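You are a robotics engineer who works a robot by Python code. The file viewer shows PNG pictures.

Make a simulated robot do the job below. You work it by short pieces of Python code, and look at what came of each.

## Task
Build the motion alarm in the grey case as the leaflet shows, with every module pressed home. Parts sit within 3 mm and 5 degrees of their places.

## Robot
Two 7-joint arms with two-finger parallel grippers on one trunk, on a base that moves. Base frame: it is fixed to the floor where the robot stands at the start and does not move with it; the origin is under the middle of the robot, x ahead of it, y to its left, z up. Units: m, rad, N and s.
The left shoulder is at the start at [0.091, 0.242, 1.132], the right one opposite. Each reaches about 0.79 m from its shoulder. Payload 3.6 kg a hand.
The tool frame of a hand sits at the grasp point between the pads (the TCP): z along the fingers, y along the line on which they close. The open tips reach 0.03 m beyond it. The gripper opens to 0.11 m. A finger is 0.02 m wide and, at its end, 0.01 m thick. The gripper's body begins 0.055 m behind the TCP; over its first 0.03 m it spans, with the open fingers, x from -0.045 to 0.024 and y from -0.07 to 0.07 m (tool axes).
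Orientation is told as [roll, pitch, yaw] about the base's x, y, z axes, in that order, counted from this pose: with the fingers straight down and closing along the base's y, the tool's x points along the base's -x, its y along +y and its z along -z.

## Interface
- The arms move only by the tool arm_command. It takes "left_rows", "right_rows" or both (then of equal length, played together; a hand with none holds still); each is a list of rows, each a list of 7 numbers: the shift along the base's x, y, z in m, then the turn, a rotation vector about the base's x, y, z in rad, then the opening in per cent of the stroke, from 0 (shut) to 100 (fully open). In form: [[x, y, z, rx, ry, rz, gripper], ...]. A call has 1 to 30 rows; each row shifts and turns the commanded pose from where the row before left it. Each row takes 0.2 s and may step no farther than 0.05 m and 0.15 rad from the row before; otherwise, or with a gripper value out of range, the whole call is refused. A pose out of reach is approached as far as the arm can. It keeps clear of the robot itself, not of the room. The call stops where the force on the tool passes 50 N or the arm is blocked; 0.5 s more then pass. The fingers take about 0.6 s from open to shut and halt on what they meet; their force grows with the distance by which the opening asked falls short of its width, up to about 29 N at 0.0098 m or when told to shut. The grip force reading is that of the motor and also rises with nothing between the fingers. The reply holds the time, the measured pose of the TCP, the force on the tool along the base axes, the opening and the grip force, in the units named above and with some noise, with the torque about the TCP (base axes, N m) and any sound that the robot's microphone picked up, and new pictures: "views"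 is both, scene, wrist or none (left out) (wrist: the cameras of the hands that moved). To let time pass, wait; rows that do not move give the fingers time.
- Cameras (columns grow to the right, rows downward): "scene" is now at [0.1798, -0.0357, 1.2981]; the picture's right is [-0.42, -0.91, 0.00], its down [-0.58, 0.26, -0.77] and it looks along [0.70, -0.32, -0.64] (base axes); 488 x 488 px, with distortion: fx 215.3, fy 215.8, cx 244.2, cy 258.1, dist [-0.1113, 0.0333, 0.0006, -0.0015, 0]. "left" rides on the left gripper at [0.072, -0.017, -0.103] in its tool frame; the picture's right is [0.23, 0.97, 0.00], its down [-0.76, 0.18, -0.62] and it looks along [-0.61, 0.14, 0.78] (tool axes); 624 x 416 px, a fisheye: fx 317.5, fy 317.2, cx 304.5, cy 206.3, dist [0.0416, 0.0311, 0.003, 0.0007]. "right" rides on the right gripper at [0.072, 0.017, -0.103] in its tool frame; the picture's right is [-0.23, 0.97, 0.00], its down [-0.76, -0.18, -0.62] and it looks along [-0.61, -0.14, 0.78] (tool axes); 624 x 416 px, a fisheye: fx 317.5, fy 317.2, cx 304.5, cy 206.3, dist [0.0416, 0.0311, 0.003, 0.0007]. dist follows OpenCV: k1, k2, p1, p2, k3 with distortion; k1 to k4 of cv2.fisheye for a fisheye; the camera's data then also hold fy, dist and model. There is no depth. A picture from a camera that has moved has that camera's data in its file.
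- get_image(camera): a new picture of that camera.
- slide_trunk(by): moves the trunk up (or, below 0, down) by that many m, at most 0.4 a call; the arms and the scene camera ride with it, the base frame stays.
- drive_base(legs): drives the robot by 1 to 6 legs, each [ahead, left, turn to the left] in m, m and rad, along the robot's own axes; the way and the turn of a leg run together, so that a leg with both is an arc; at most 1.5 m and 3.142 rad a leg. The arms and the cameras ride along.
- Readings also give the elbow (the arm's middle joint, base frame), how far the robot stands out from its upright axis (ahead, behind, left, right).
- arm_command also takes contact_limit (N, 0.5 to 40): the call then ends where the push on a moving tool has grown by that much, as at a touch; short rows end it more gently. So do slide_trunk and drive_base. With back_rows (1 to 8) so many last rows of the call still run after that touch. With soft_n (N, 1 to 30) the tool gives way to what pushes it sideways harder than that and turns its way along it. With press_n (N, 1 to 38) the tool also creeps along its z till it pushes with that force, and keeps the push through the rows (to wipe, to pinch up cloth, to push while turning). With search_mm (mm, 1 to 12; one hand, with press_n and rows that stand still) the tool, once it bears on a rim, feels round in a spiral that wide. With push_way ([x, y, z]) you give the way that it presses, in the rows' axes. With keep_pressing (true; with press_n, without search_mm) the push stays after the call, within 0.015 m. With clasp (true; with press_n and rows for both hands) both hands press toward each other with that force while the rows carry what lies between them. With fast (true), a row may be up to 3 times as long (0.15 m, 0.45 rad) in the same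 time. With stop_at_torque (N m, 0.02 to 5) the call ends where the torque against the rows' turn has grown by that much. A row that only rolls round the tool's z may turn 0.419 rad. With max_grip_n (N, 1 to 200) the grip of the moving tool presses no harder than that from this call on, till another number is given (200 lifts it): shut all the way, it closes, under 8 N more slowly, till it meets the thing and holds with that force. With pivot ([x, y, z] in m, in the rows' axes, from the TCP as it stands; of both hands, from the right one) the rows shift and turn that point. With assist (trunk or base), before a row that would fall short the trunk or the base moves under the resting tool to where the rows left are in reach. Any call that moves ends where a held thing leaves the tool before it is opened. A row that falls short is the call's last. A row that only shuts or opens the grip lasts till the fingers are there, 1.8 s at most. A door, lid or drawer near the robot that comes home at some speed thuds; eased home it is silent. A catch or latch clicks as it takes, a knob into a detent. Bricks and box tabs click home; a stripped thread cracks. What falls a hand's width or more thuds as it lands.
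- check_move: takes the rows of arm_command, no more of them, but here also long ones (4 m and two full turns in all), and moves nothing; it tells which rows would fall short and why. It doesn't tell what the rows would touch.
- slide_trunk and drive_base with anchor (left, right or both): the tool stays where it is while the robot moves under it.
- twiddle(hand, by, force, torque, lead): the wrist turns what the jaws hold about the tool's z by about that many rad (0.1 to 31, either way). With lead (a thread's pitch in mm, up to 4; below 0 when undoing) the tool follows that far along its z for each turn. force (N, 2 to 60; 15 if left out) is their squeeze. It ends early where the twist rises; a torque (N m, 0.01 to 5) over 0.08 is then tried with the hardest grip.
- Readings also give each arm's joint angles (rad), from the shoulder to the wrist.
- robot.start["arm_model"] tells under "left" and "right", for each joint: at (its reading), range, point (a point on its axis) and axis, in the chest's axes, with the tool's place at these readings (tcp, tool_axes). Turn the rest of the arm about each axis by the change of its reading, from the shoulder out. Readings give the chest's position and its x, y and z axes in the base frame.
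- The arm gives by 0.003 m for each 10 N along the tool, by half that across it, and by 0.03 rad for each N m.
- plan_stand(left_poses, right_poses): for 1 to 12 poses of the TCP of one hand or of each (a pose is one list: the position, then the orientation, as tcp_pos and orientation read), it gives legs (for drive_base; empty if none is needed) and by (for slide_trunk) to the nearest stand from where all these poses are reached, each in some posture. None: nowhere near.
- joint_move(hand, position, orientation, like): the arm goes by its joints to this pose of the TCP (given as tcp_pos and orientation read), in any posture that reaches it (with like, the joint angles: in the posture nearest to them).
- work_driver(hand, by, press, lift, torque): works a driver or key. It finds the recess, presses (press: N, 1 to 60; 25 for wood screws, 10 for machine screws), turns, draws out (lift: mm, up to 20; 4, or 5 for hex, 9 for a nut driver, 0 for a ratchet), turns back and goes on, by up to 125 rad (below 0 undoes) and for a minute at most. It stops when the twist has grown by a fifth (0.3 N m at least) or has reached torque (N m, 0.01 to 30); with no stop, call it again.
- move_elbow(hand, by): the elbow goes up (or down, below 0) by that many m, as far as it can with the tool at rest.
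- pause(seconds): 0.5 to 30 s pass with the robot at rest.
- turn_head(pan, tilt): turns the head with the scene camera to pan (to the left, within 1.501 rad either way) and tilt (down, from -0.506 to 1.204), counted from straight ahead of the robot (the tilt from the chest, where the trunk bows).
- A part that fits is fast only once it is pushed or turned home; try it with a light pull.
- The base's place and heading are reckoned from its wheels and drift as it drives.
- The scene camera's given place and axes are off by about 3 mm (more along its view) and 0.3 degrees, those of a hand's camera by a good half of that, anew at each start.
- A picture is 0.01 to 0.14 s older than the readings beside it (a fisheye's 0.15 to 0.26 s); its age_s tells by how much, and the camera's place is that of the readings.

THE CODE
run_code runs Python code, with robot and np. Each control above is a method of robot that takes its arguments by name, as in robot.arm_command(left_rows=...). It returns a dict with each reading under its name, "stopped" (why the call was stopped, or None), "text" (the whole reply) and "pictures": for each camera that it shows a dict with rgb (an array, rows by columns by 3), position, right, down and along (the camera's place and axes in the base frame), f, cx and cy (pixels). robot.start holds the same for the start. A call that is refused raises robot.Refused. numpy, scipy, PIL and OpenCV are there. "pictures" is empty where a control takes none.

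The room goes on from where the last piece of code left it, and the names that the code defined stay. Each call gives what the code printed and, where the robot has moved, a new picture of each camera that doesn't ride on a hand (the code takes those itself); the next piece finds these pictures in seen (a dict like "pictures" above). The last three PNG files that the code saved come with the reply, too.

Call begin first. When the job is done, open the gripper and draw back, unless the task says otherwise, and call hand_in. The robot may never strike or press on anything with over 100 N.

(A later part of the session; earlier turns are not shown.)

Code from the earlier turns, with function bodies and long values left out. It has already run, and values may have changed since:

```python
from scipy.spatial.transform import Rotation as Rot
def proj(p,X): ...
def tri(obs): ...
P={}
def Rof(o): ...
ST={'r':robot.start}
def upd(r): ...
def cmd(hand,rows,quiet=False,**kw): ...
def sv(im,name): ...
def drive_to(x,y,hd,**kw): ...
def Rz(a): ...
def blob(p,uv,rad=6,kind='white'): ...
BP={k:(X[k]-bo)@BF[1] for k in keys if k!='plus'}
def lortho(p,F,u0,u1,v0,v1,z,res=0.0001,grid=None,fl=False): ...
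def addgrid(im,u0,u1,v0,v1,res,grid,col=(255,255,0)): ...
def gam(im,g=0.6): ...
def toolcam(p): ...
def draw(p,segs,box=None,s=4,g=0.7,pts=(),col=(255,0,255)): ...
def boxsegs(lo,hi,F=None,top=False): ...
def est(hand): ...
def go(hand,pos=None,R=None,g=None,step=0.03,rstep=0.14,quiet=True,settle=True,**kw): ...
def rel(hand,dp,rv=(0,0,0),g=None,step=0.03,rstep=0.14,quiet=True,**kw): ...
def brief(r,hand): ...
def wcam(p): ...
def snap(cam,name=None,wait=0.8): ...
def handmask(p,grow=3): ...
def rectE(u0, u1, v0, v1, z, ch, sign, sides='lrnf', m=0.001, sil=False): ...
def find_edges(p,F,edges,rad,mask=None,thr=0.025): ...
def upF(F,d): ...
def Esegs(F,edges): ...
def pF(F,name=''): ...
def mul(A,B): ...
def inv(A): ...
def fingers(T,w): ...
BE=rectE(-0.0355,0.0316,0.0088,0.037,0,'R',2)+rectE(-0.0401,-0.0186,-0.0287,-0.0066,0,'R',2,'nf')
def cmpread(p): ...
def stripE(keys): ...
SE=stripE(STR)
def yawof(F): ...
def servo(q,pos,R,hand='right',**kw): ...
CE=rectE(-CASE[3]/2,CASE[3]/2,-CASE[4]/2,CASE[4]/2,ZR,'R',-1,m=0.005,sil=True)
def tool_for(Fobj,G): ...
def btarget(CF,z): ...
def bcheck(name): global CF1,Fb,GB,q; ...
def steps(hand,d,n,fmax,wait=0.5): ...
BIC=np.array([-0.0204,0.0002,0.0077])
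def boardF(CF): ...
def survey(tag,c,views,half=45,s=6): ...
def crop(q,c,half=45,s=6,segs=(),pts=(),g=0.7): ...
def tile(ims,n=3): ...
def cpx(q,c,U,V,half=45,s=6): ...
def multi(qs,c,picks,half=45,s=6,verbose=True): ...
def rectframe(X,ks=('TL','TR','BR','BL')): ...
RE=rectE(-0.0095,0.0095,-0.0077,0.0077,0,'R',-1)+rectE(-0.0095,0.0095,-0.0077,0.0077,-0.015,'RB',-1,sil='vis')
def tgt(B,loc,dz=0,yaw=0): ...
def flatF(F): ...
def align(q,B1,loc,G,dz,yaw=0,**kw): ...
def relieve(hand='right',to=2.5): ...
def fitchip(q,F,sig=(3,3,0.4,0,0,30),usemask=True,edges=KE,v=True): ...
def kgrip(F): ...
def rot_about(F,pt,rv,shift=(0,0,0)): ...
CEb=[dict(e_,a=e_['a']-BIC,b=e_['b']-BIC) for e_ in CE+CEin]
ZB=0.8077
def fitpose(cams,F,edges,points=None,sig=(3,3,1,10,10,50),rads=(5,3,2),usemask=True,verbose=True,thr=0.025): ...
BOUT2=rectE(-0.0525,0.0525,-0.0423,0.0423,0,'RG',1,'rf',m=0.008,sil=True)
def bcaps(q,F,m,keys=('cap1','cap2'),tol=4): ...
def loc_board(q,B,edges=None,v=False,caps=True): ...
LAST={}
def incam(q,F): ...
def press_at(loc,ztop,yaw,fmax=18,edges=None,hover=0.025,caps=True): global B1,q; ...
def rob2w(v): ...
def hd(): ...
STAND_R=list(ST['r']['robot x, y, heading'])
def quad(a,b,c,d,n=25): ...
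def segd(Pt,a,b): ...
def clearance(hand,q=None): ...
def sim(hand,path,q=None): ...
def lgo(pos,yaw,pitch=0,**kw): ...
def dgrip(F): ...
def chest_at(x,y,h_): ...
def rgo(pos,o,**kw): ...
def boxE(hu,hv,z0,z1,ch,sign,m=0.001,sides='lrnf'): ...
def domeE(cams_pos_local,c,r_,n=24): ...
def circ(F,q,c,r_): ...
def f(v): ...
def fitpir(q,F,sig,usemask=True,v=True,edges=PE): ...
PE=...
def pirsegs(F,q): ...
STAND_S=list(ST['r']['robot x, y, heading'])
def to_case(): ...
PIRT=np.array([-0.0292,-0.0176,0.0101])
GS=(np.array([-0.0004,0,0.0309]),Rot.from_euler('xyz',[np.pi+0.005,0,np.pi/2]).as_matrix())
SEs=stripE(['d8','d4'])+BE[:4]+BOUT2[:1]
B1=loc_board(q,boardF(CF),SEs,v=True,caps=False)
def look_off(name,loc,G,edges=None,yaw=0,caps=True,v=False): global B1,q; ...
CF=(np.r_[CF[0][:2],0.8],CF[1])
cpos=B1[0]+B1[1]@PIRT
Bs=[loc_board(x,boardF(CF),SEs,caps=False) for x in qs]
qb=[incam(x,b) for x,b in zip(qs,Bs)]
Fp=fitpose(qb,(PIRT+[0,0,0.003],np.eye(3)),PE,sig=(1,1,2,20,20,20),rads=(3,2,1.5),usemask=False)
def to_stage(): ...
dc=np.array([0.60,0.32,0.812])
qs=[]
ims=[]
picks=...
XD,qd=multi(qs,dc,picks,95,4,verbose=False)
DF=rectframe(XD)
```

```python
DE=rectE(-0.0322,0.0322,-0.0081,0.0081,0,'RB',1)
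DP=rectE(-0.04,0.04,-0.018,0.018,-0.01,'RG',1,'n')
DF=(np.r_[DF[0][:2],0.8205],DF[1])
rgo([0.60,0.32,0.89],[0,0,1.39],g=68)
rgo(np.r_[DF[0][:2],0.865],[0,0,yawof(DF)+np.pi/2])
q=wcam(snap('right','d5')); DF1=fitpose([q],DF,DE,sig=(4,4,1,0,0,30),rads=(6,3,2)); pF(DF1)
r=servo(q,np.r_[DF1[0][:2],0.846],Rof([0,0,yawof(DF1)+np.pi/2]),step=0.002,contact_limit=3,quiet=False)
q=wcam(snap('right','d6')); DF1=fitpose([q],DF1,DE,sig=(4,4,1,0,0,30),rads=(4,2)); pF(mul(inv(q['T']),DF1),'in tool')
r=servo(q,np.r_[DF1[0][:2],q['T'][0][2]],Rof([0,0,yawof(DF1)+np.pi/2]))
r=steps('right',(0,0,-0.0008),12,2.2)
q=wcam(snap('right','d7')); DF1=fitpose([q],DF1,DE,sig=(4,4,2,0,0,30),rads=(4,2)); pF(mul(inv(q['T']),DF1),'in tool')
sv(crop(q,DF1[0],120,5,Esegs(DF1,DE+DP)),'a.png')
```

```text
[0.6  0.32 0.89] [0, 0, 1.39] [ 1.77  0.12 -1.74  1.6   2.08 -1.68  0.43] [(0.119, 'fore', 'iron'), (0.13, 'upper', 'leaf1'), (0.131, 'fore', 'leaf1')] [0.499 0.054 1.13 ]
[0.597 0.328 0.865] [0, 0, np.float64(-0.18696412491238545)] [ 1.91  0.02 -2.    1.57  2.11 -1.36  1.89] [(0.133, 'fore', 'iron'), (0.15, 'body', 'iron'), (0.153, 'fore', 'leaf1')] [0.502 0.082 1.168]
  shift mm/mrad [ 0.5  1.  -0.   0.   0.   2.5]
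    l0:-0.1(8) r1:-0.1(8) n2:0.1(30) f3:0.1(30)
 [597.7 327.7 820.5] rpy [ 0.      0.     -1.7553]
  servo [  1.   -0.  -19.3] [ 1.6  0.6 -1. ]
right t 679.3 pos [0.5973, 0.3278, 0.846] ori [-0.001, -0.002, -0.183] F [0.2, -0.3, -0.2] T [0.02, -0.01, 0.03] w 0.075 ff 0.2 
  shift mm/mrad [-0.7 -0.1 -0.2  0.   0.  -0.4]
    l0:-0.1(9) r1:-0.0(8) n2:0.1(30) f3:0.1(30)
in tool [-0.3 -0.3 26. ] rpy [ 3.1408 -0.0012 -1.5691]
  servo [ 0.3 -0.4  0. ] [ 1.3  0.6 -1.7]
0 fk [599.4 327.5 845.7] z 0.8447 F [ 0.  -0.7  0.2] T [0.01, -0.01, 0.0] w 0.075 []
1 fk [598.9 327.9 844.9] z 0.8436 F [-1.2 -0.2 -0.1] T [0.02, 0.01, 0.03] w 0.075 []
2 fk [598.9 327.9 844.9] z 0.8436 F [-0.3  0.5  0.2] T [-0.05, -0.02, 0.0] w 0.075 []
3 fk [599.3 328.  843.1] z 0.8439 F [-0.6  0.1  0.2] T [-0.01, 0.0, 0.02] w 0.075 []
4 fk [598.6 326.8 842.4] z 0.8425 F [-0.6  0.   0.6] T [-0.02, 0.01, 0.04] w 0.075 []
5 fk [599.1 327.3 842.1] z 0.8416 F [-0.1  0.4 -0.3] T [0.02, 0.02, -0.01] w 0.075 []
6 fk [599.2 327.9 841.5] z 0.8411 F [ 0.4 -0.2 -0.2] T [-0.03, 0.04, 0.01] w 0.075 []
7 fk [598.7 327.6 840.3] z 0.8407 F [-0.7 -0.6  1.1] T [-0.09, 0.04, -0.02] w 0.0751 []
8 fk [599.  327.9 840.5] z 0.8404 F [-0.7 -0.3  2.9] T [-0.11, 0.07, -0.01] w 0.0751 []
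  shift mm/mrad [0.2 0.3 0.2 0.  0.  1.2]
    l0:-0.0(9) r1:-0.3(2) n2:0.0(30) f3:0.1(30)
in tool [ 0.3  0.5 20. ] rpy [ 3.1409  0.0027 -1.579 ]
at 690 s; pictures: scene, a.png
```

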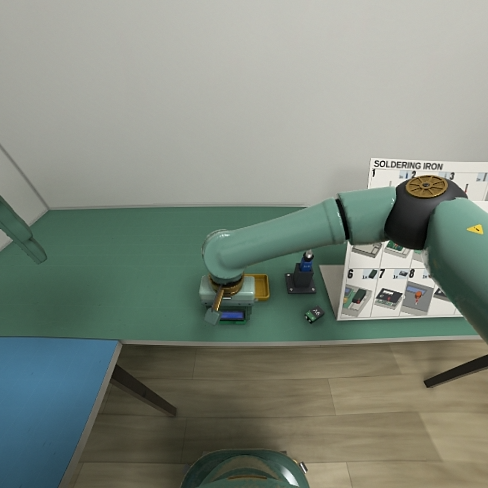

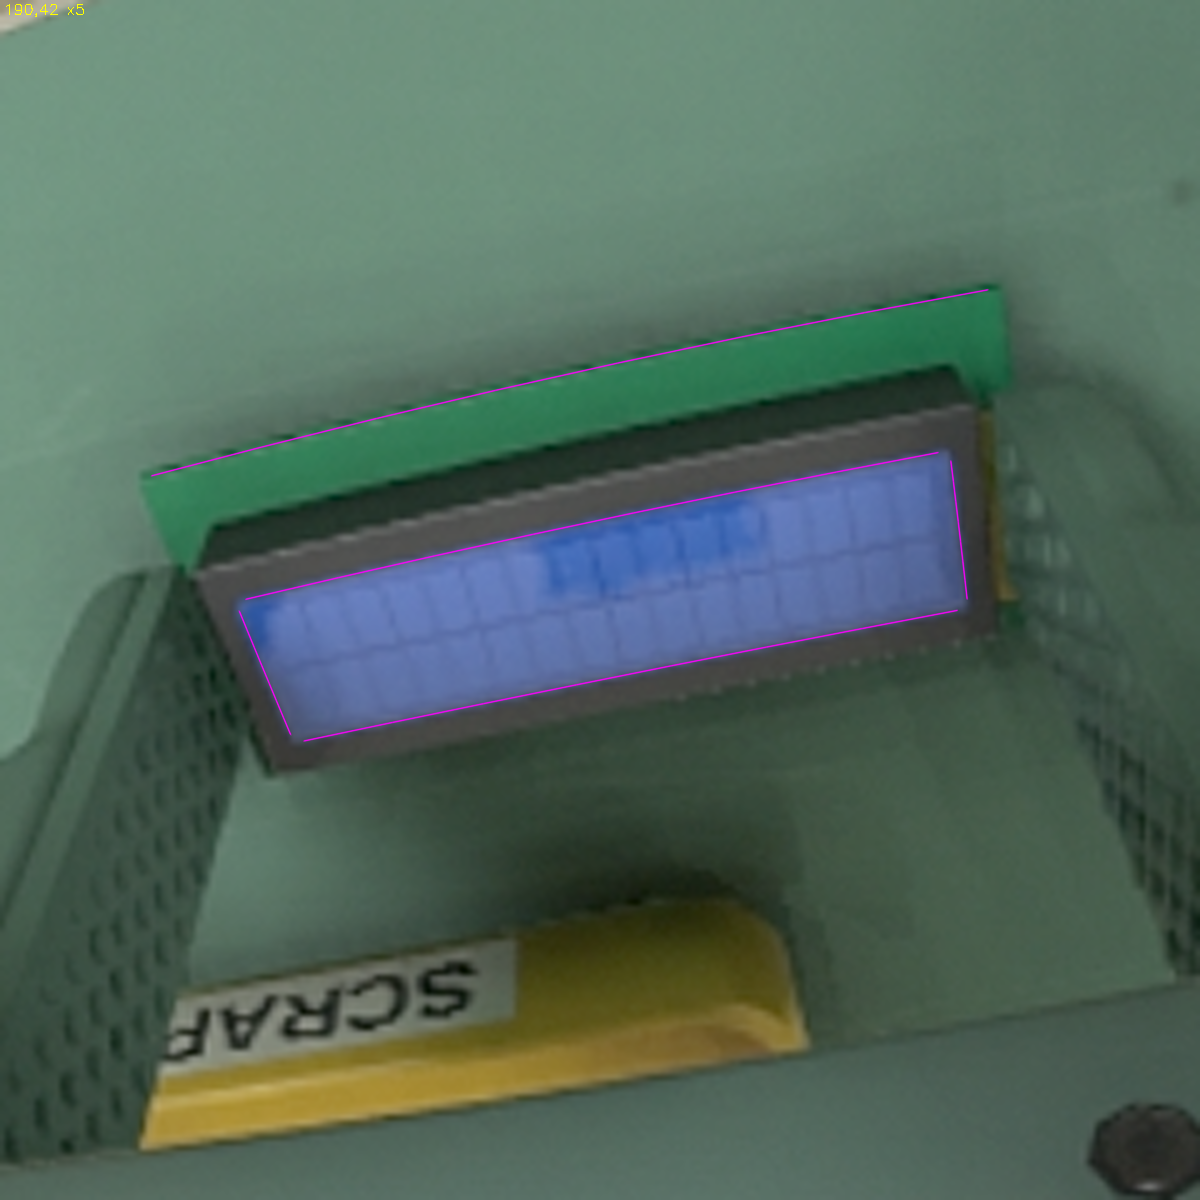

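```python
r=rel('right',[0,0,0.002],quiet=False)
r=cmd('right',[[0,0,0,0,0,0,0]])
r=rel('right',[0,0,0.06],step=0.01,quiet=False)
p=snap('right','d8'); qt=toolcam(p)
GD0=(np.array([0,0,0.021]),Rot.from_euler('xyz',[np.pi,0,-np.pi/2]).as_matrix())
GD=fitpose([qt],GD0,DE,sig=(2,2,1,15,10,20),rads=(4,2,1.5)); pF(GD)
GD_=fitpose([qt],GD0,DE,sig=(2,2,1,0,0,20),rads=(4,2,1.5)); pF(GD_)
sv(crop(qt,GD[0],120,5,Esegs(GD,DE+DP)),'a.png')
def to_case(yaw):
    rgo([0.50,0.12,1.0],[0,0,yaw])
    rgo(rob2w([0.35,-0.29,1.08]),[0,0,yaw])
    upd(robot.turn_head(pan=-0.5,tilt=0.9))
    r=drive_to(*STAND_R); print(r['right_tcp_pos'])
to_case(0.2)
rgo([0.45,-0.605,0.93],[0,0,-0.02])
q=wcam(snap('right','d9'))
sv(draw(q,Esegs(CF,CE),(100,0,520,260),3),'b.png')
```

```text
right t 690.2 pos [0.5977, 0.3274, 0.8412] ori [0.005, -0.001, -0.192] F [0.8, 0.1, 0.8] T [-0.02, 0.03, 0.0] w 0.075 ff 0.0 
right t 691.0 pos [0.5976, 0.3276, 0.842] ori [0.008, 0.001, -0.193] F [-0.3, -0.8, 1.4] T [0.06, 0.04, 0.0] w 0.069 ff 29.2 
right t 692.6 pos [0.5983, 0.3265, 0.9025] ori [0.008, -0.001, -0.193] F [-0.5, 0.3, -0.6] T [-0.01, 0.01, -0.05] w 0.069 ff 28.4 
  shift mm/mrad [ 0.  -0.1 -0.1 -2.  -1.6 10.5]
    n2:0.0(28) f3:-0.0(29)
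 [ 0.1 -0.  21.1] rpy [ 3.1396  0.0016 -1.5813]
  shift mm/mrad [-0.  -0.1 -0.2  0.   0.  11.5]
    n2:0.0(28) f3:0.0(29)
 [ 0.1  0.  21.2] rpy [-3.1416  0.     -1.5823]
[0.5  0.12 1.  ] [0, 0, 0.2] [ 2.27  0.82 -1.94  2.25  2.34 -1.66  1.46] [(0.12, 'body', 'leaf1'), (0.131, 'body', 'iron'), (0.149, 'wrist', 'iron')] [ 0.361 -0.127  1.238]
[0.437 0.022 1.08 ] [0, 0, 0.2] [ 2.61  1.23 -1.98  2.32  2.74 -2.07  1.39] [(0.195, 'body', 'leaf1'), (0.222, 'wrist', 'leaf1'), (0.24, 'body', 'iron')] [ 0.238 -0.181  1.225]
base [0.1253, -0.2831, -0.171] stopped None chest [0.1931, -0.2937, 1.1374]
right t 703.3 pos [0.4182, -0.6269, 1.079] ori [0.0, 0.003, 0.197] F [-0.2, 0.1, -1.0] T [-0.01, 0.02, 0.0] w 0.069 ff 28.8 
[0.4182, -0.6269, 1.079]
[ 0.45  -0.605  0.93 ] [0, 0, -0.02] [ 2.14  1.12 -2.05  2.35  2.07 -1.62  1.52] [(0.173, 'body', 'leaf1'), (0.21, 'wrist', 'leaf1'), (0.221, 'fore', 'leaf1')] [ 0.273 -0.827  1.179]
at 706 s; pictures: scene, a.png, b.png
```

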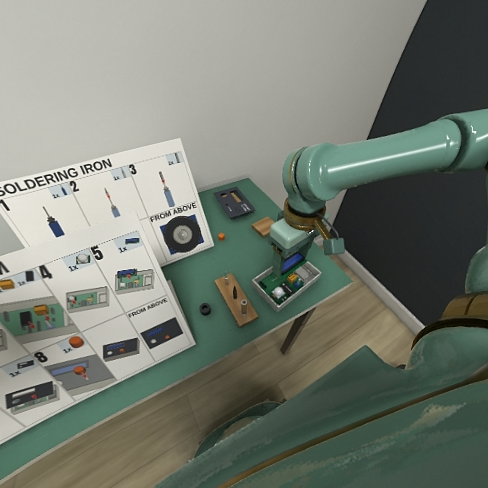

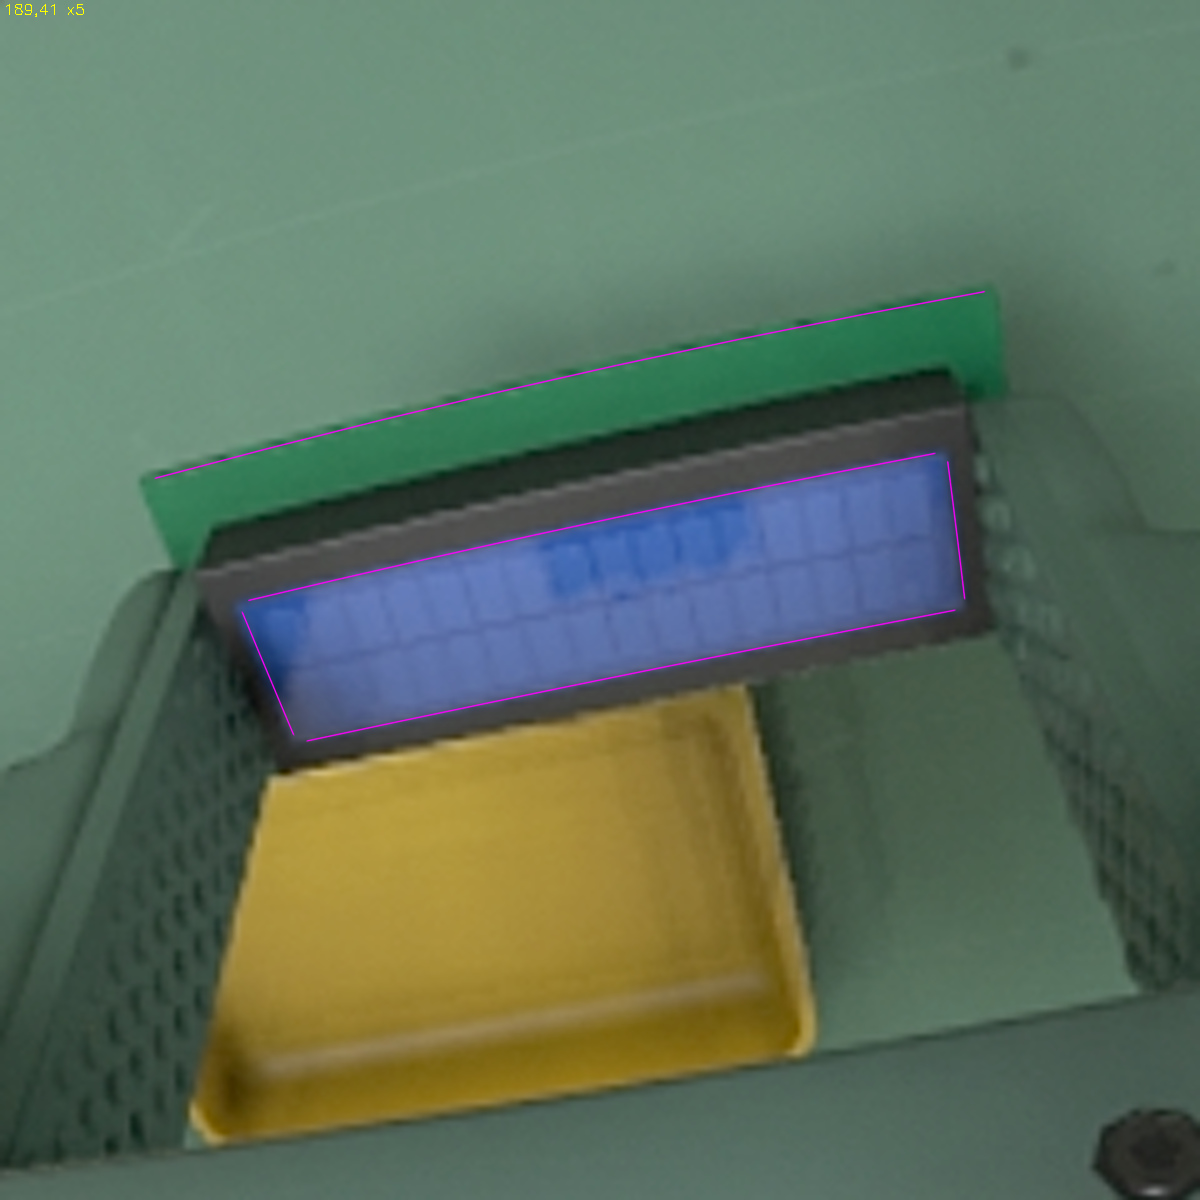

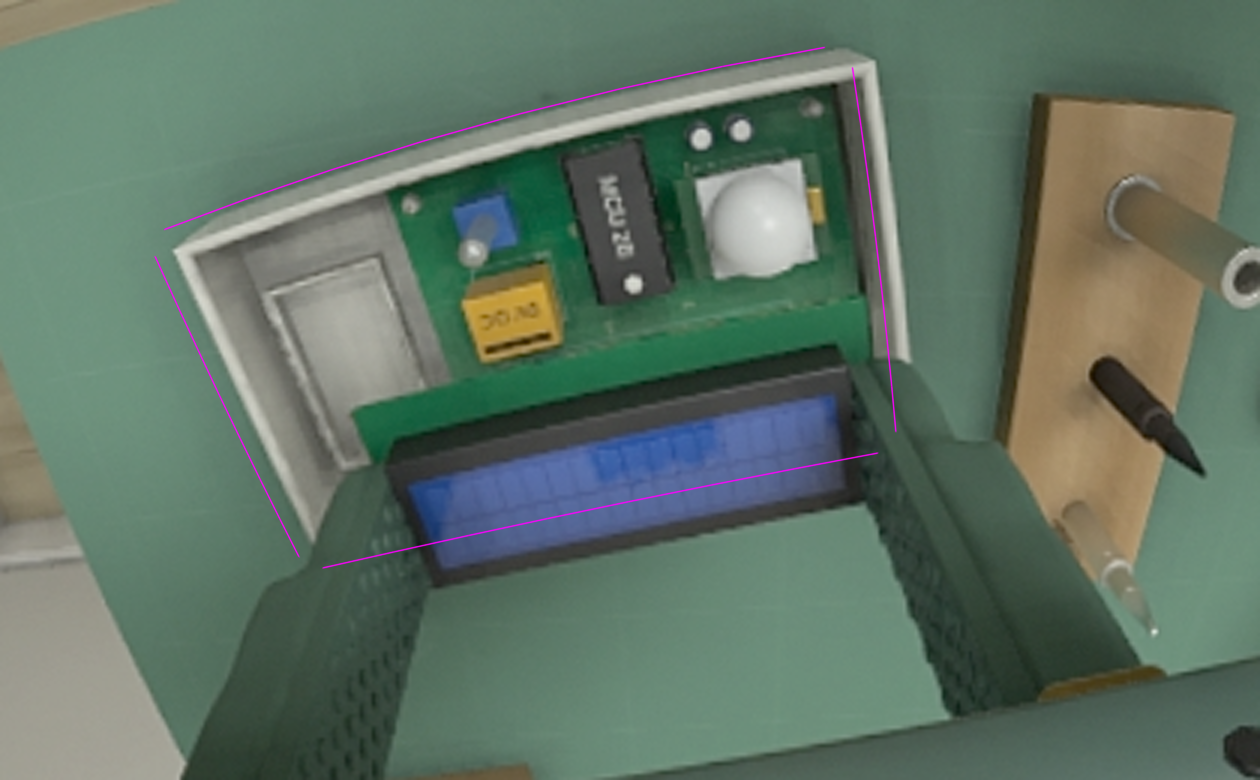

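```python
qt=toolcam(P['d9'])
GD=fitpose([qt],GD,DE,sig=(2,2,2,3,3,20),rads=(3,2,1.5),usemask=False); pF(GD)
# module poses in the board frame, from the four views after the sensor went in
Frel=fitpose(qb,(np.array([0.0294,-0.0078,0.0203]),np.eye(3)),RE[:4],sig=(1,1,1,0,0,20),rads=(3,2,1.5),usemask=False); pF(Frel)
cd,res_=tri([(x,blob(x,proj(x,BP['cdot']),6.5)) for x in qb]); print(cd,res_)
def place(E,F): return [dict(e_,a=F[0]+F[1]@e_['a'],b=F[0]+F[1]@e_['b'],n=F[1]@e_['n']) for e_ in E]
SQ=rectE(-0.0115,0.0115,-0.0115,0.0115,0.004,'R',-1,'lrf',sil=True)+rectE(-0.0115,0.0115,-0.0115,0.0115,0,'R',-1,'lrn',sil='vis')
ME=place(RE[:4],Frel)+place(SQ,Fp)+BOUT2[:1]
BP['cdot']=cd
def loc_board(q,B,edges=None,v=False,caps=True,rads=(7,3)):
    B=(np.r_[B[0][:2],ZB],Rz(yawof(B)))
    F=fitpose([q],B,CEb,sig=(6,6,0.3,1,1,30),rads=rads,verbose=False)
    LAST['case']=mul(F,(-BIC,np.eye(3)))
    pts=bcaps(q,F,handmask(q,6),keys=(('cap1','cap2','cdot') if caps is True else caps)) if caps else []
    return fitpose([q],F,((SE+BE) if edges is None else edges),points=[pts],sig=(1.5,1.5,0.3,1,1,10),rads=(3.5,2,1.5),verbose=v)
B0=boardF(CF); B0=(B0[0]+[0.005,0.005,0],B0[1])
B1=loc_board(q,B0,ME,v=True,rads=(10,5,3)); pF(B1)
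DT=np.array([-0.002,0.0229,0.0226])
align(q,B1,DT,GD,0.03,step=0.01)
off=look_off('d10',DT,GD,ME+stripE(['d8','d4']),v=True)
sv(draw(q,Esegs(B1,ME+stripE(['d8','d4'])),(120,0,500,260),4,pts=[B1[0]+B1[1]@BP[k] for k in('cdot','cap1','cap2')]),'a.png')
```

```text
shift mm/mrad [ 0.2 -0.2  0.5 -0.4 -0.2 -1. ]
    l0:-0.1(5) r1:-0.1(8) n2:0.1(30) f3:0.1(28)
 [ 0.4 -0.2 20.7] rpy [ 3.1391  0.0018 -1.5804]
  shift mm/mrad [-0.1 -0.1 -0.9  0.   0.  -3.7]
    l0:-1.4(1) r1:-0.3(6) n2:0.1(1) f3:0.1(5)
    l0:0.0(5) r1:-0.1(5) n2:0.3(3) f3:-0.2(8)
    l0:-0.2(7) r1:-0.0(7) n2:-0.3(9) f3:-0.1(9)
    l0:-0.0(6) r1:-0.5(1) n2:-0.1(8) f3:-0.3(4)
 [29.3 -7.9 19.4] rpy [ 0.      0.     -0.0037]
[ 0.001  -0.0066  0.0088] [array([-0.1, -0. ]), array([0.1, 0.1]), array([-0.1, -0.1]), array([ 0.1, -0. ])]
  shift mm/mrad [ 0.9  0.1 -0.2  0.   0.1 -2.1]
    l0:-0.2(6) r1:-0.1(6) n2:-0.1(8) f3:-0.1(8) l4:-0.0(10) f6:0.3(8) r8:-0.1(9) n9:0.2(10) r10:0.1(18)
    pts [-0.  -0.1  0.2 -0.1  0.   0.1]
 [ 456.4 -601.3  807. ] rpy [ 0.0001  0.0004 -1.5802]
  servo [ 29.8   5.3 -49.1] [ 1.9 -3.9  2.1]
  shift mm/mrad [ 1.  -0.2  0.1  0.1  0.  -3.5]
    l0:0.0(8) r1:-0.1(8) n2:0.1(10) f3:0.1(10) l4:-0.1(14) f6:0.3(12) r8:-0.1(13) n9:0.1(14) r10:0.0(24) d8l11:-0.3(2) d8r16:0.4(1) d8n17:0.8(2) d4r20:-0.3(2) d4l23:0.5(2) d4n25:0.5(2)
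    pts [-0.   0.1]
off [ 0.1  0.6 29.6] rpy [-0.001   0.0033 -0.0024]
at 709 s; pictures: scene, a.png
```

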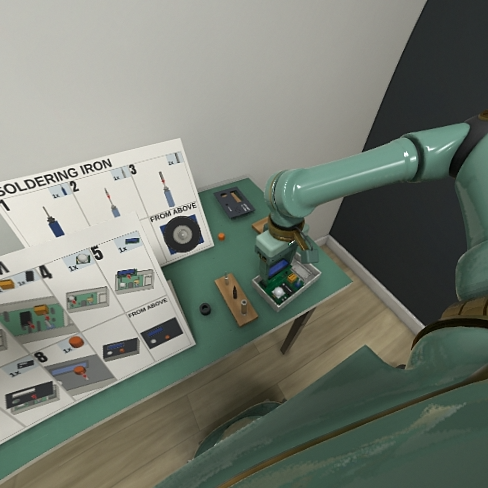

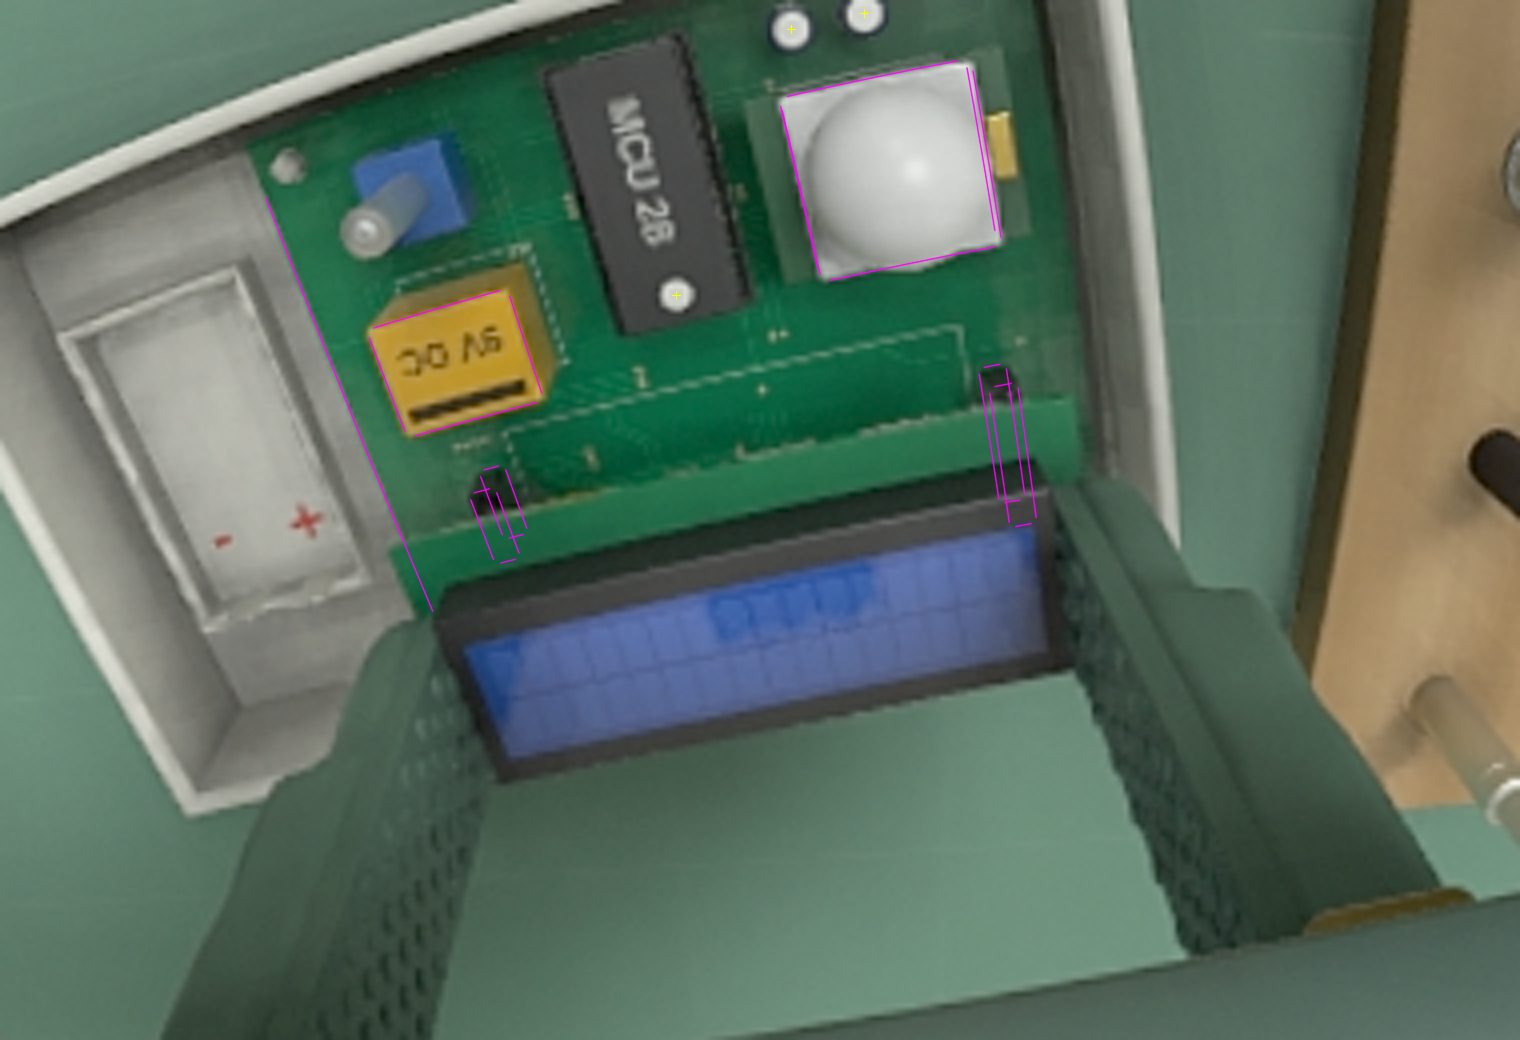

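```python
align(q,B1,DT,GD,0.0085,step=0.003,contact_limit=3)
off=look_off('d11',DT,GD,ME)
if np.abs(off[0][:2]).max()>0.0003:
    align(q,B1,DT,GD,0.0078); off=look_off('d12',DT,GD,ME)
r=steps('right',(0,0,-0.0008),14,4)
off=look_off('d13',DT,GD,ME)
pF(fitpose([toolcam(P['d13'])],GD,DE,sig=(2,2,2,20,20,20),rads=(3,2,1.5),usemask=False,verbose=False))
sv(draw(q,[],(120,0,500,260),4),'a.png')
```

```text
servo [ -0.6   0.2 -21.1] [-3.3 -0.8  2.4]
off [0.1 0.1 9.2] rpy [ 0.0021 -0.0006  0.003 ]
0 fk [ 480.5 -598.8  857.9] z 0.8585 F [-0.4 -0.8 -0.3] T [0.04, -0.01, 0.03] w 0.069 []
1 fk [ 481.3 -599.5  857.2] z 0.858 F [ 0.2 -0.4  0.3] T [0.0, -0.01, 0.02] w 0.069 []
2 fk [ 481.3 -599.5  857.2] z 0.858 F [-0.2  0.4  0.7] T [-0.02, -0.01, -0.01] w 0.069 []
3 fk [ 480.5 -599.7  855.8] z 0.8567 F [-1.   0.4 -0.9] T [0.01, 0.0, -0.01] w 0.069 []
4 fk [ 480.6 -599.7  855.1] z 0.8562 F [ 0.7 -0.8 -1.3] T [0.0, 0.04, 0.03] w 0.069 []
5 fk [ 480.6 -599.7  854.4] z 0.8545 F [-0.5 -0.3 -0.2] T [-0.01, -0.02, 0.01] w 0.069 []
6 fk [ 480.5 -599.   853.5] z 0.855 F [ 0.2 -0.4  0.3] T [-0.01, -0.03, -0.01] w 0.069 []
7 fk [ 480.8 -598.7  852.8] z 0.8538 F [-0.3  0.1  0.1] T [-0.01, -0.01, 0.03] w 0.069 []
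8 fk [ 480.6 -599.4  851.9] z 0.8532 F [ 0.2  0.2 -0.4] T [0.02, 0.01, 0.0] w 0.069 []
9 fk [ 481.  -599.1  851.2] z 0.8525 F [-0.5  0.5  0.2] T [0.01, -0.01, -0.02] w 0.069 []
10 fk [ 481.  -599.2  850.5] z 0.8524 F [ 0.  -0.3  1.3] T [0.03, 0.0, 0.06] w 0.069 []
11 fk [ 480.7 -599.5  850.5] z 0.8526 F [0.8 1.4 4. ] T [0.07, 0.11, 0.01] w 0.069 ['heard: snap']
off [-0.1 -0.6  0.8] rpy [-0.0005  0.004   0.0027]
 [ 0.4 -0.2 20.6] rpy [ 3.1319  0.0043 -1.5785]
at 723 s; pictures: scene, a.png
```

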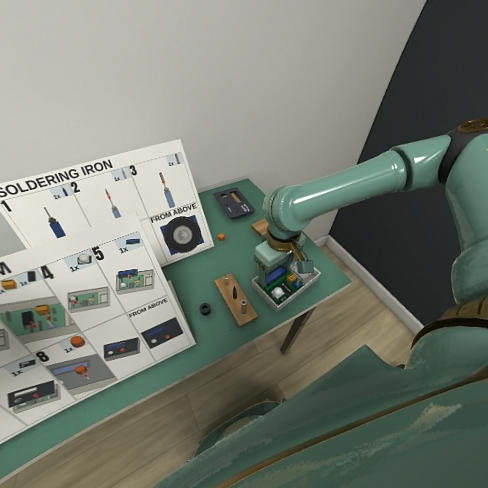

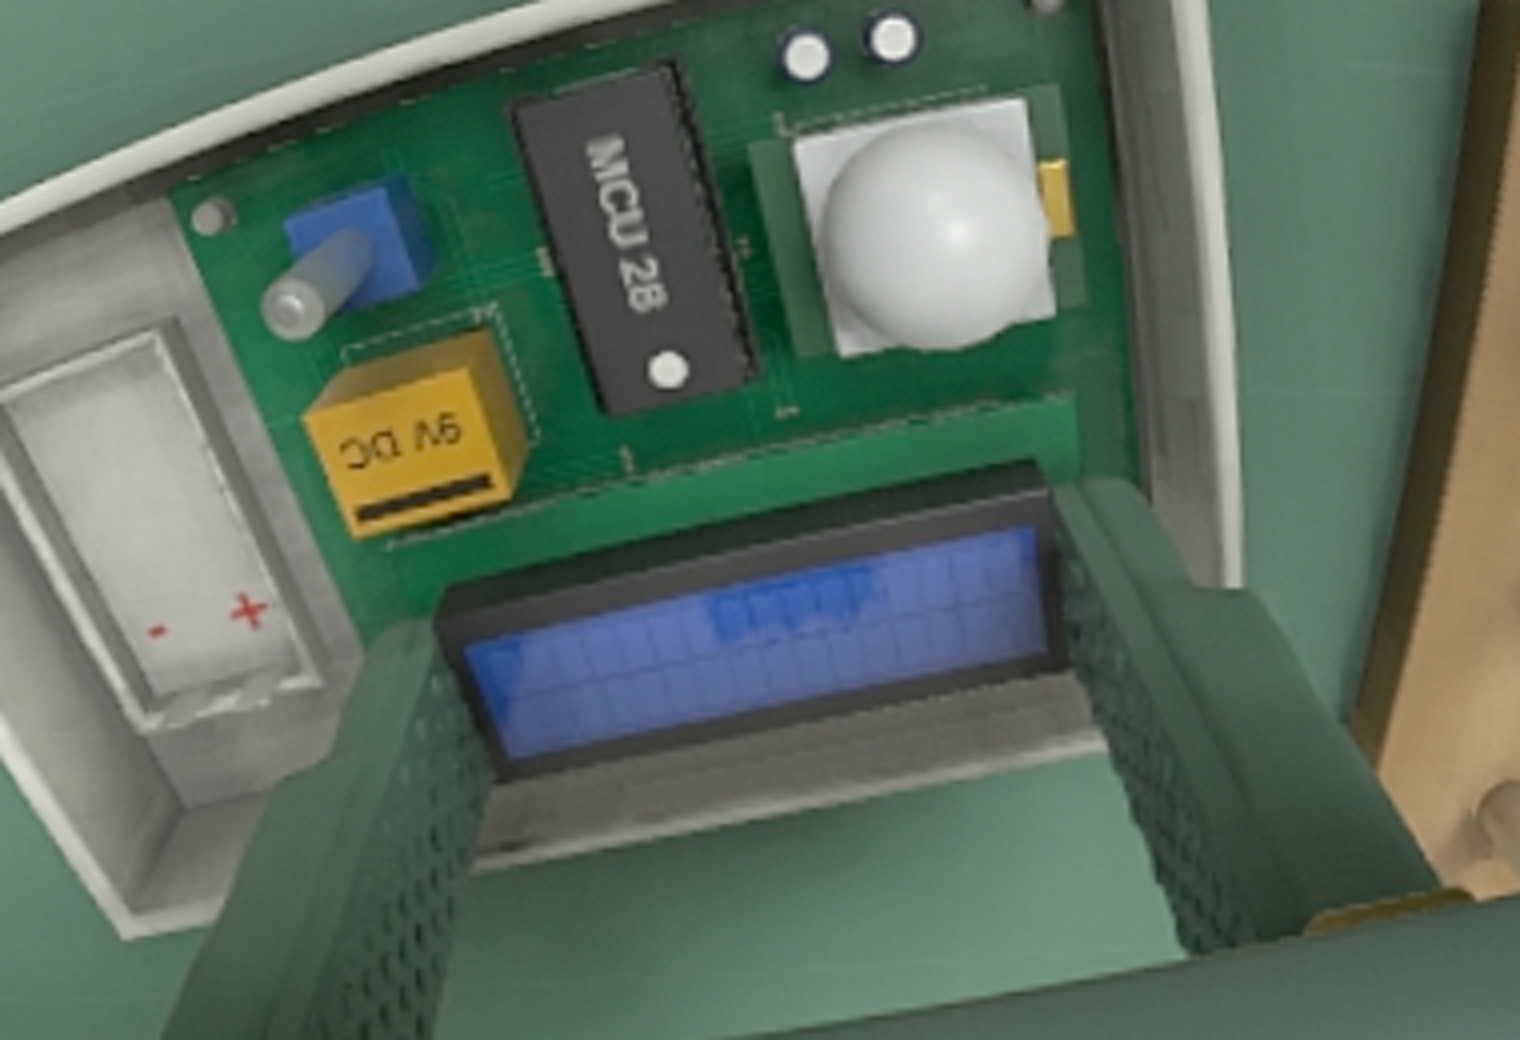

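```python
r=steps('right',(0,0,-0.001),9,17)
relieve(to=2)
cmd('right',[[0,0,0,0,0,0,67]])
r=rel('right',[0,0,0.045],step=0.008,quiet=False)
CF=flatF(LAST['case']); CF=(np.r_[CF[0][:2],0.8],CF[1])
cpos=CF[0]+CF[1]@np.array([0.035,0.0,0.01]); cy=yawof(CF)+np.pi/2
cmd('right',[[0,0,0,0,0,0,100]],quiet=True)
qs,ims=survey('di',cpos,[(cy,0.02,0.895,0),(cy,0.045,0.895,-0.3),(cy+1.57,0.03,0.90,0),(cy+3.14,0.02,0.895,0),(cy-1.2,0.01,0.90,0)],half=100,s=3)
Bs=[loc_board(x,boardF(CF),ME) for x in qs]
qb2=[incam(x,b) for x,b in zip(qs,Bs)]
Fd=fitpose(qb2,(DT,np.eye(3)),DE,sig=(1,1,2,20,20,20),rads=(3,2,1.5),verbose=False); pF(Fd,'display in board')
qc_=[]
for x in qs:
    loc_board(x,boardF(CF),ME); qc_.append(incam(x,LAST['case']))
sv(tile(ims),'a.png')
I3=(np.zeros(3),np.eye(3))
sv(np.hstack([addgrid(np.median([lortho(x,I3,0.034,0.08,-0.036,0.036,z,0.0001) for x in qc_],0),0.034,0.08,-0.036,0.036,0.0001,0.005) for z in(0.0026,0.006,0.0095,0.013)]),'b.png')
```

```text
0 fk [ 480.7 -599.4  850.5] z 0.8526 F [-2.2  0.   5.8] T [0.09, 0.15, 0.0] w 0.069 []
1 fk [ 481.  -599.1  851.2] z 0.8526 F [0.5 0.7 8.6] T [0.06, 0.18, 0.0] w 0.069 []
2 fk [ 481.  -599.   853.2] z 0.8525 F [-1.8 -1.6 11.3] T [0.06, 0.19, 0.0] w 0.069 []
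3 fk [ 480.9 -599.   853.3] z 0.8525 F [-0.7  0.5 13.6] T [0.08, 0.18, 0.01] w 0.069 []
4 fk [ 481.2 -599.4  853.3] z 0.8525 F [-0.7 -0.3 16.7] T [0.08, 0.24, 0.02] w 0.069 []
5 fk [ 480.9 -599.3  853.1] z 0.8525 F [-1.6 -1.1 18.6] T [0.06, 0.23, -0.03] w 0.069 []
right t 731.6 pos [0.4803, -0.5995, 0.8526] ori [0.007, -0.003, -0.015] F [-1.4, 0.1, 0.3] T [0.1, 0.01, -0.04] w 0.069 ff 29.3 
right t 732.3 pos [0.4797, -0.5996, 0.8522] ori [0.002, -0.012, -0.016] F [-0.3, -1.0, -0.8] T [0.01, -0.01, -0.04] w 0.074 ff 0.2 
right t 734.0 pos [0.4809, -0.6001, 0.8973] ori [0.002, -0.012, -0.016] F [-0.8, 0.4, -0.7] T [0.0, 0.0, -0.05] w 0.074 ff 0.0 
right t 738.2 pos [0.4195, -0.6563, 0.8956] ori [0.004, -0.22, -0.006] F [0.1, 0.3, 0.0] T [0.02, -0.01, -0.02] w 0.1101 ff 0.1 
   > right hand out of reach, approached as far as the arm can: row 3 (row 3: joint 4 at its end (1 is at the shoulder); short by 0.007 m and 0.07 rad)
right t 751.0 pos [0.4552, -0.6454, 0.901] ori [-0.008, -0.007, -1.266] F [-0.2, 0.3, 0.1] T [-0.04, -0.01, 0.01] w 0.1101 ff 0.1 
   > right hand out of reach, approached as far as the arm can: row 14 (row 14: joint 6, 7 at its end (1 is at the shoulder); short by 0.001 m and 0.07 rad)
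display in board [-1.8 22.8 22.6] rpy [0.0004 0.008  0.0029]
at 752 s; pictures: scene, a.png, b.png
```

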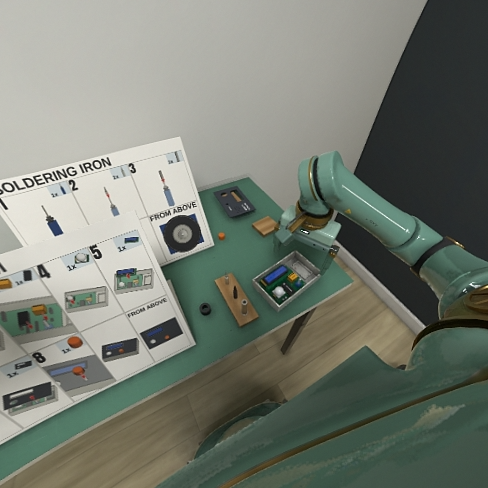

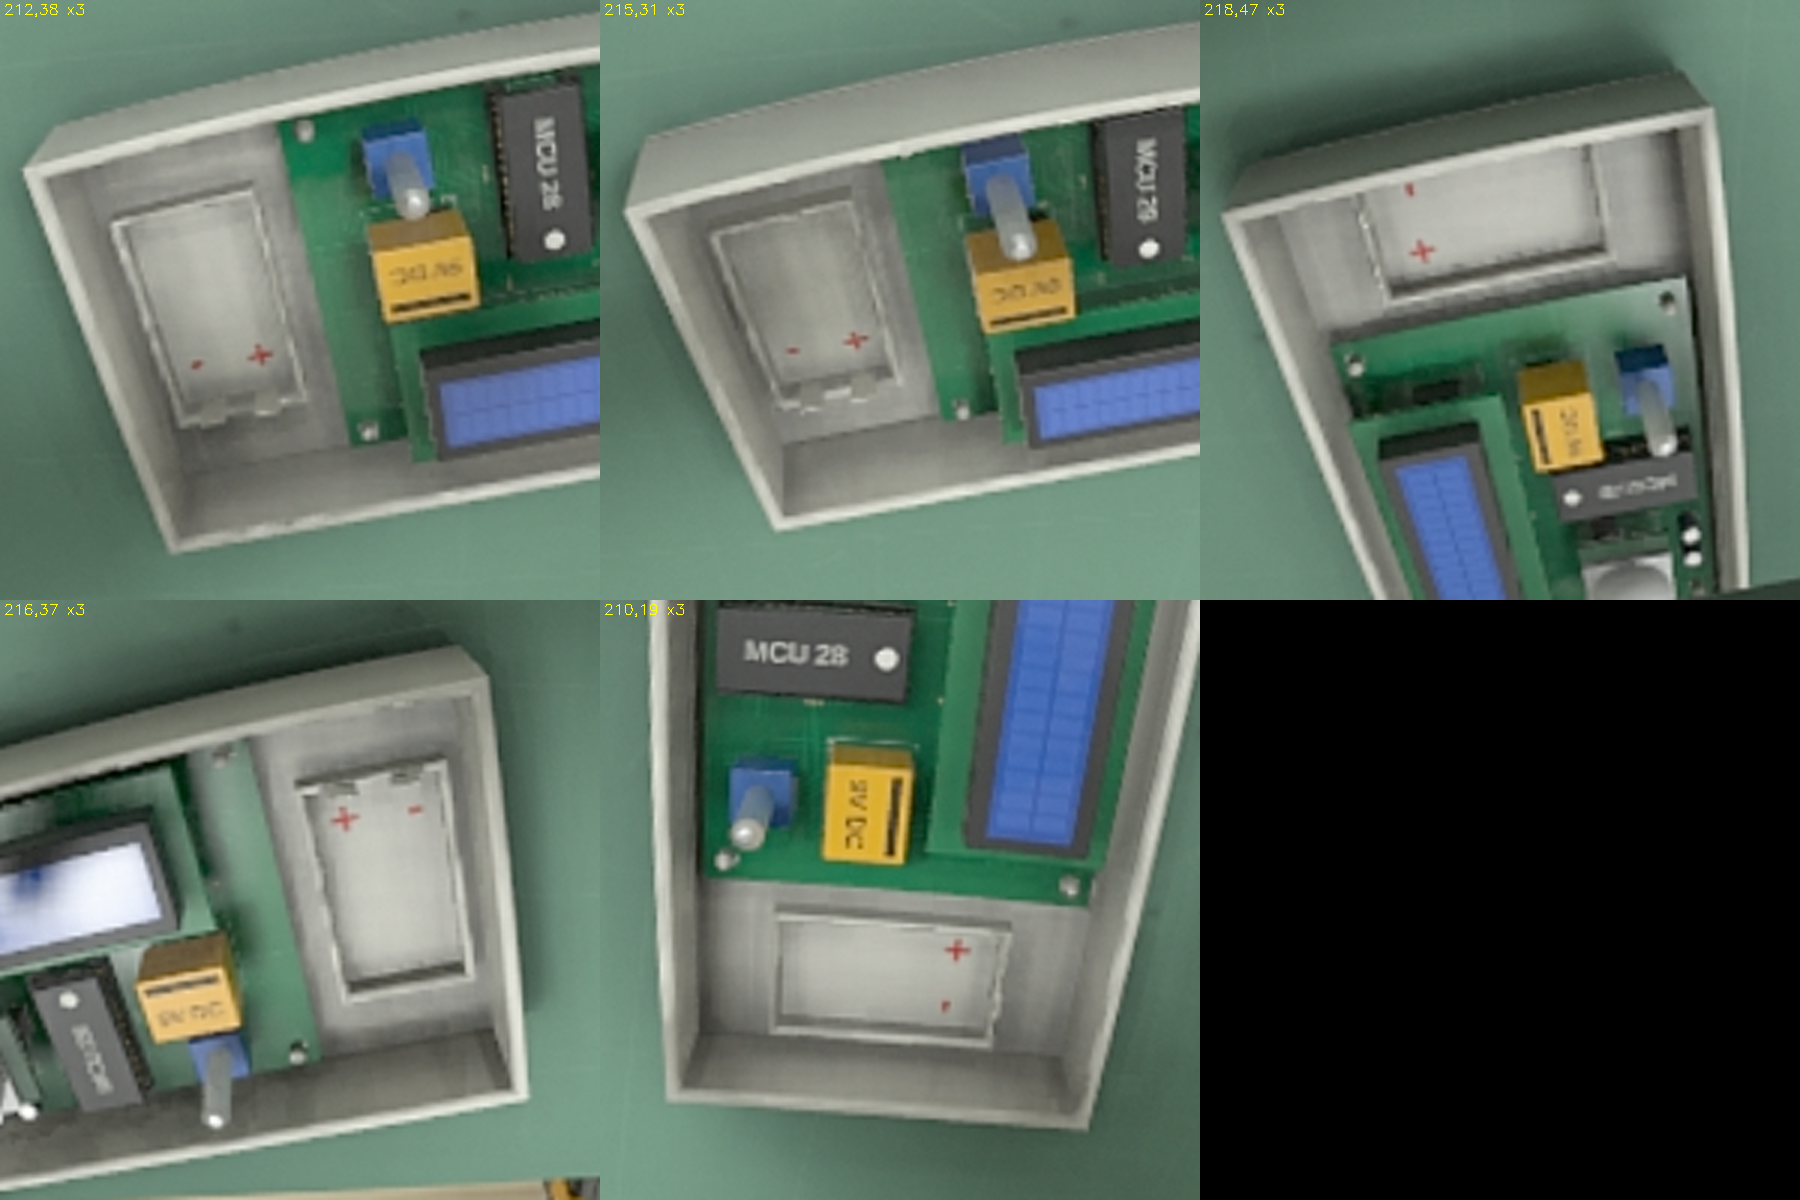

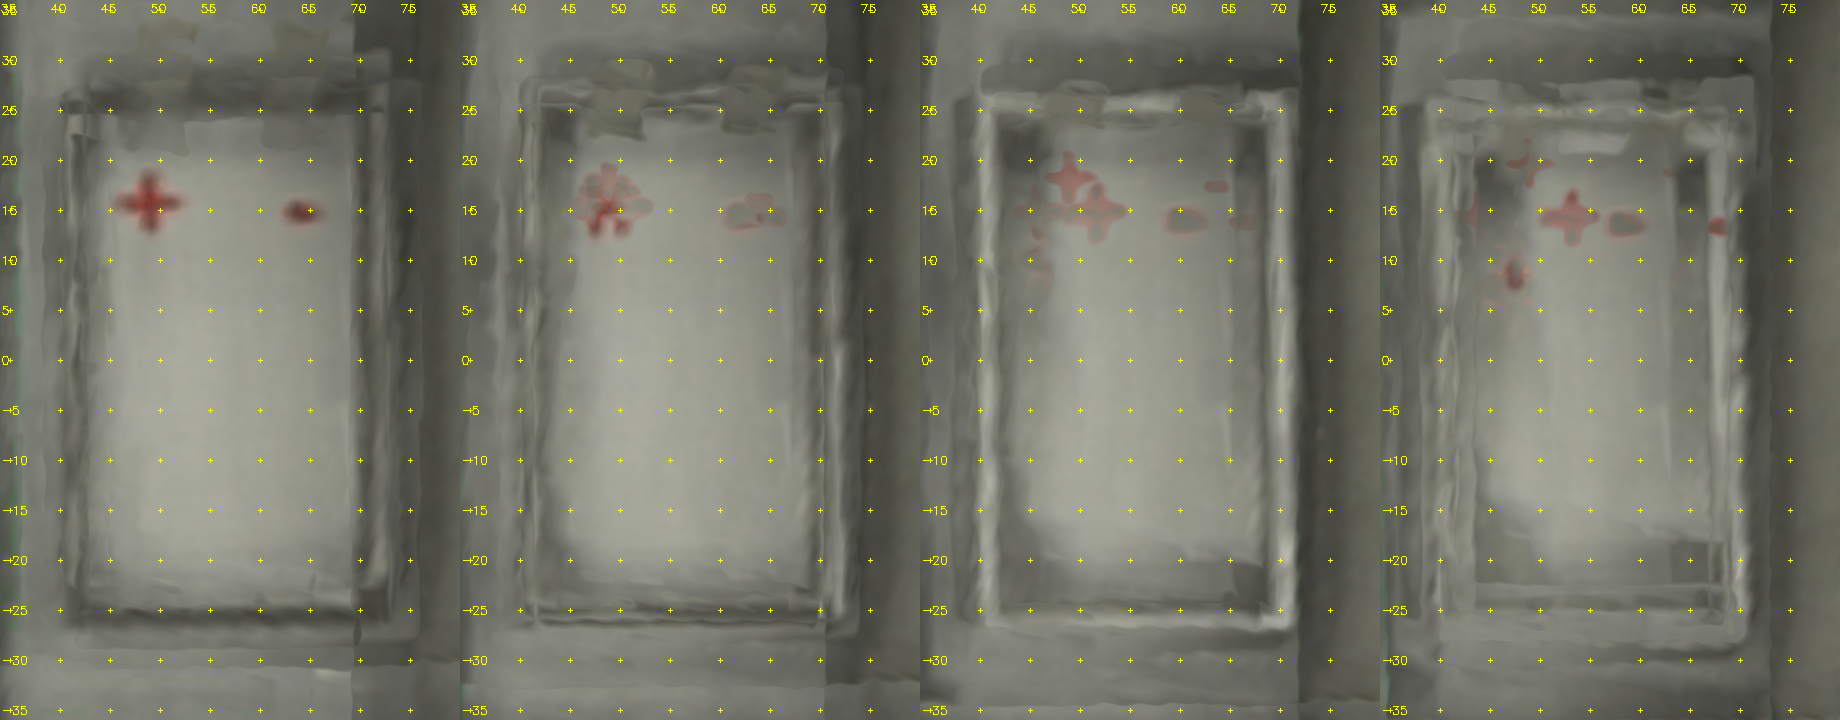

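```python
print(ST['r']['right_joint angles'],ST['r']['right_elbow'])
rel('right',[0,0,0.05])
r=upd(robot.move_elbow(hand='right',by=0.15)); print(r['right_joint angles'],r['right_elbow'],r['stopped'])
rgo([0.46,-0.64,0.97],[0,0,0.0])
```

```text
[0.67, 0.934, -0.391, 2.276, 2.478, -2.829, -3.03] [0.2427, -0.7945, 0.9711]
[0.918, 1.04, -0.522, 2.286, 2.628, -2.758, -2.988] [0.2576, -0.819, 1.0182] None
right t 754.2 pos [0.4543, -0.6431, 0.9535] ori [-0.008, -0.006, -1.145] F [0.2, -0.2, -0.1] T [0.05, -0.03, 0.0] w 0.1101 ff 0.0 
   > right hand out of reach, approached as far as the arm can: row 2 (row 2: joint 6, 7 at its end (1 is at the shoulder); short by 0.002 m and 0.14 rad)
[ 0.46 -0.64  0.97] [0, 0, 0.0] [ 0.92  1.02 -0.51  2.29  2.7  -2.84 -3.03] [(0.218, 'cam', 'leaf1'), (0.23, 'body', 'leaf1'), (0.23, 'body', 'leaf2')] [ 0.261 -0.815  1.017]
at 754 s; pictures: scene
```

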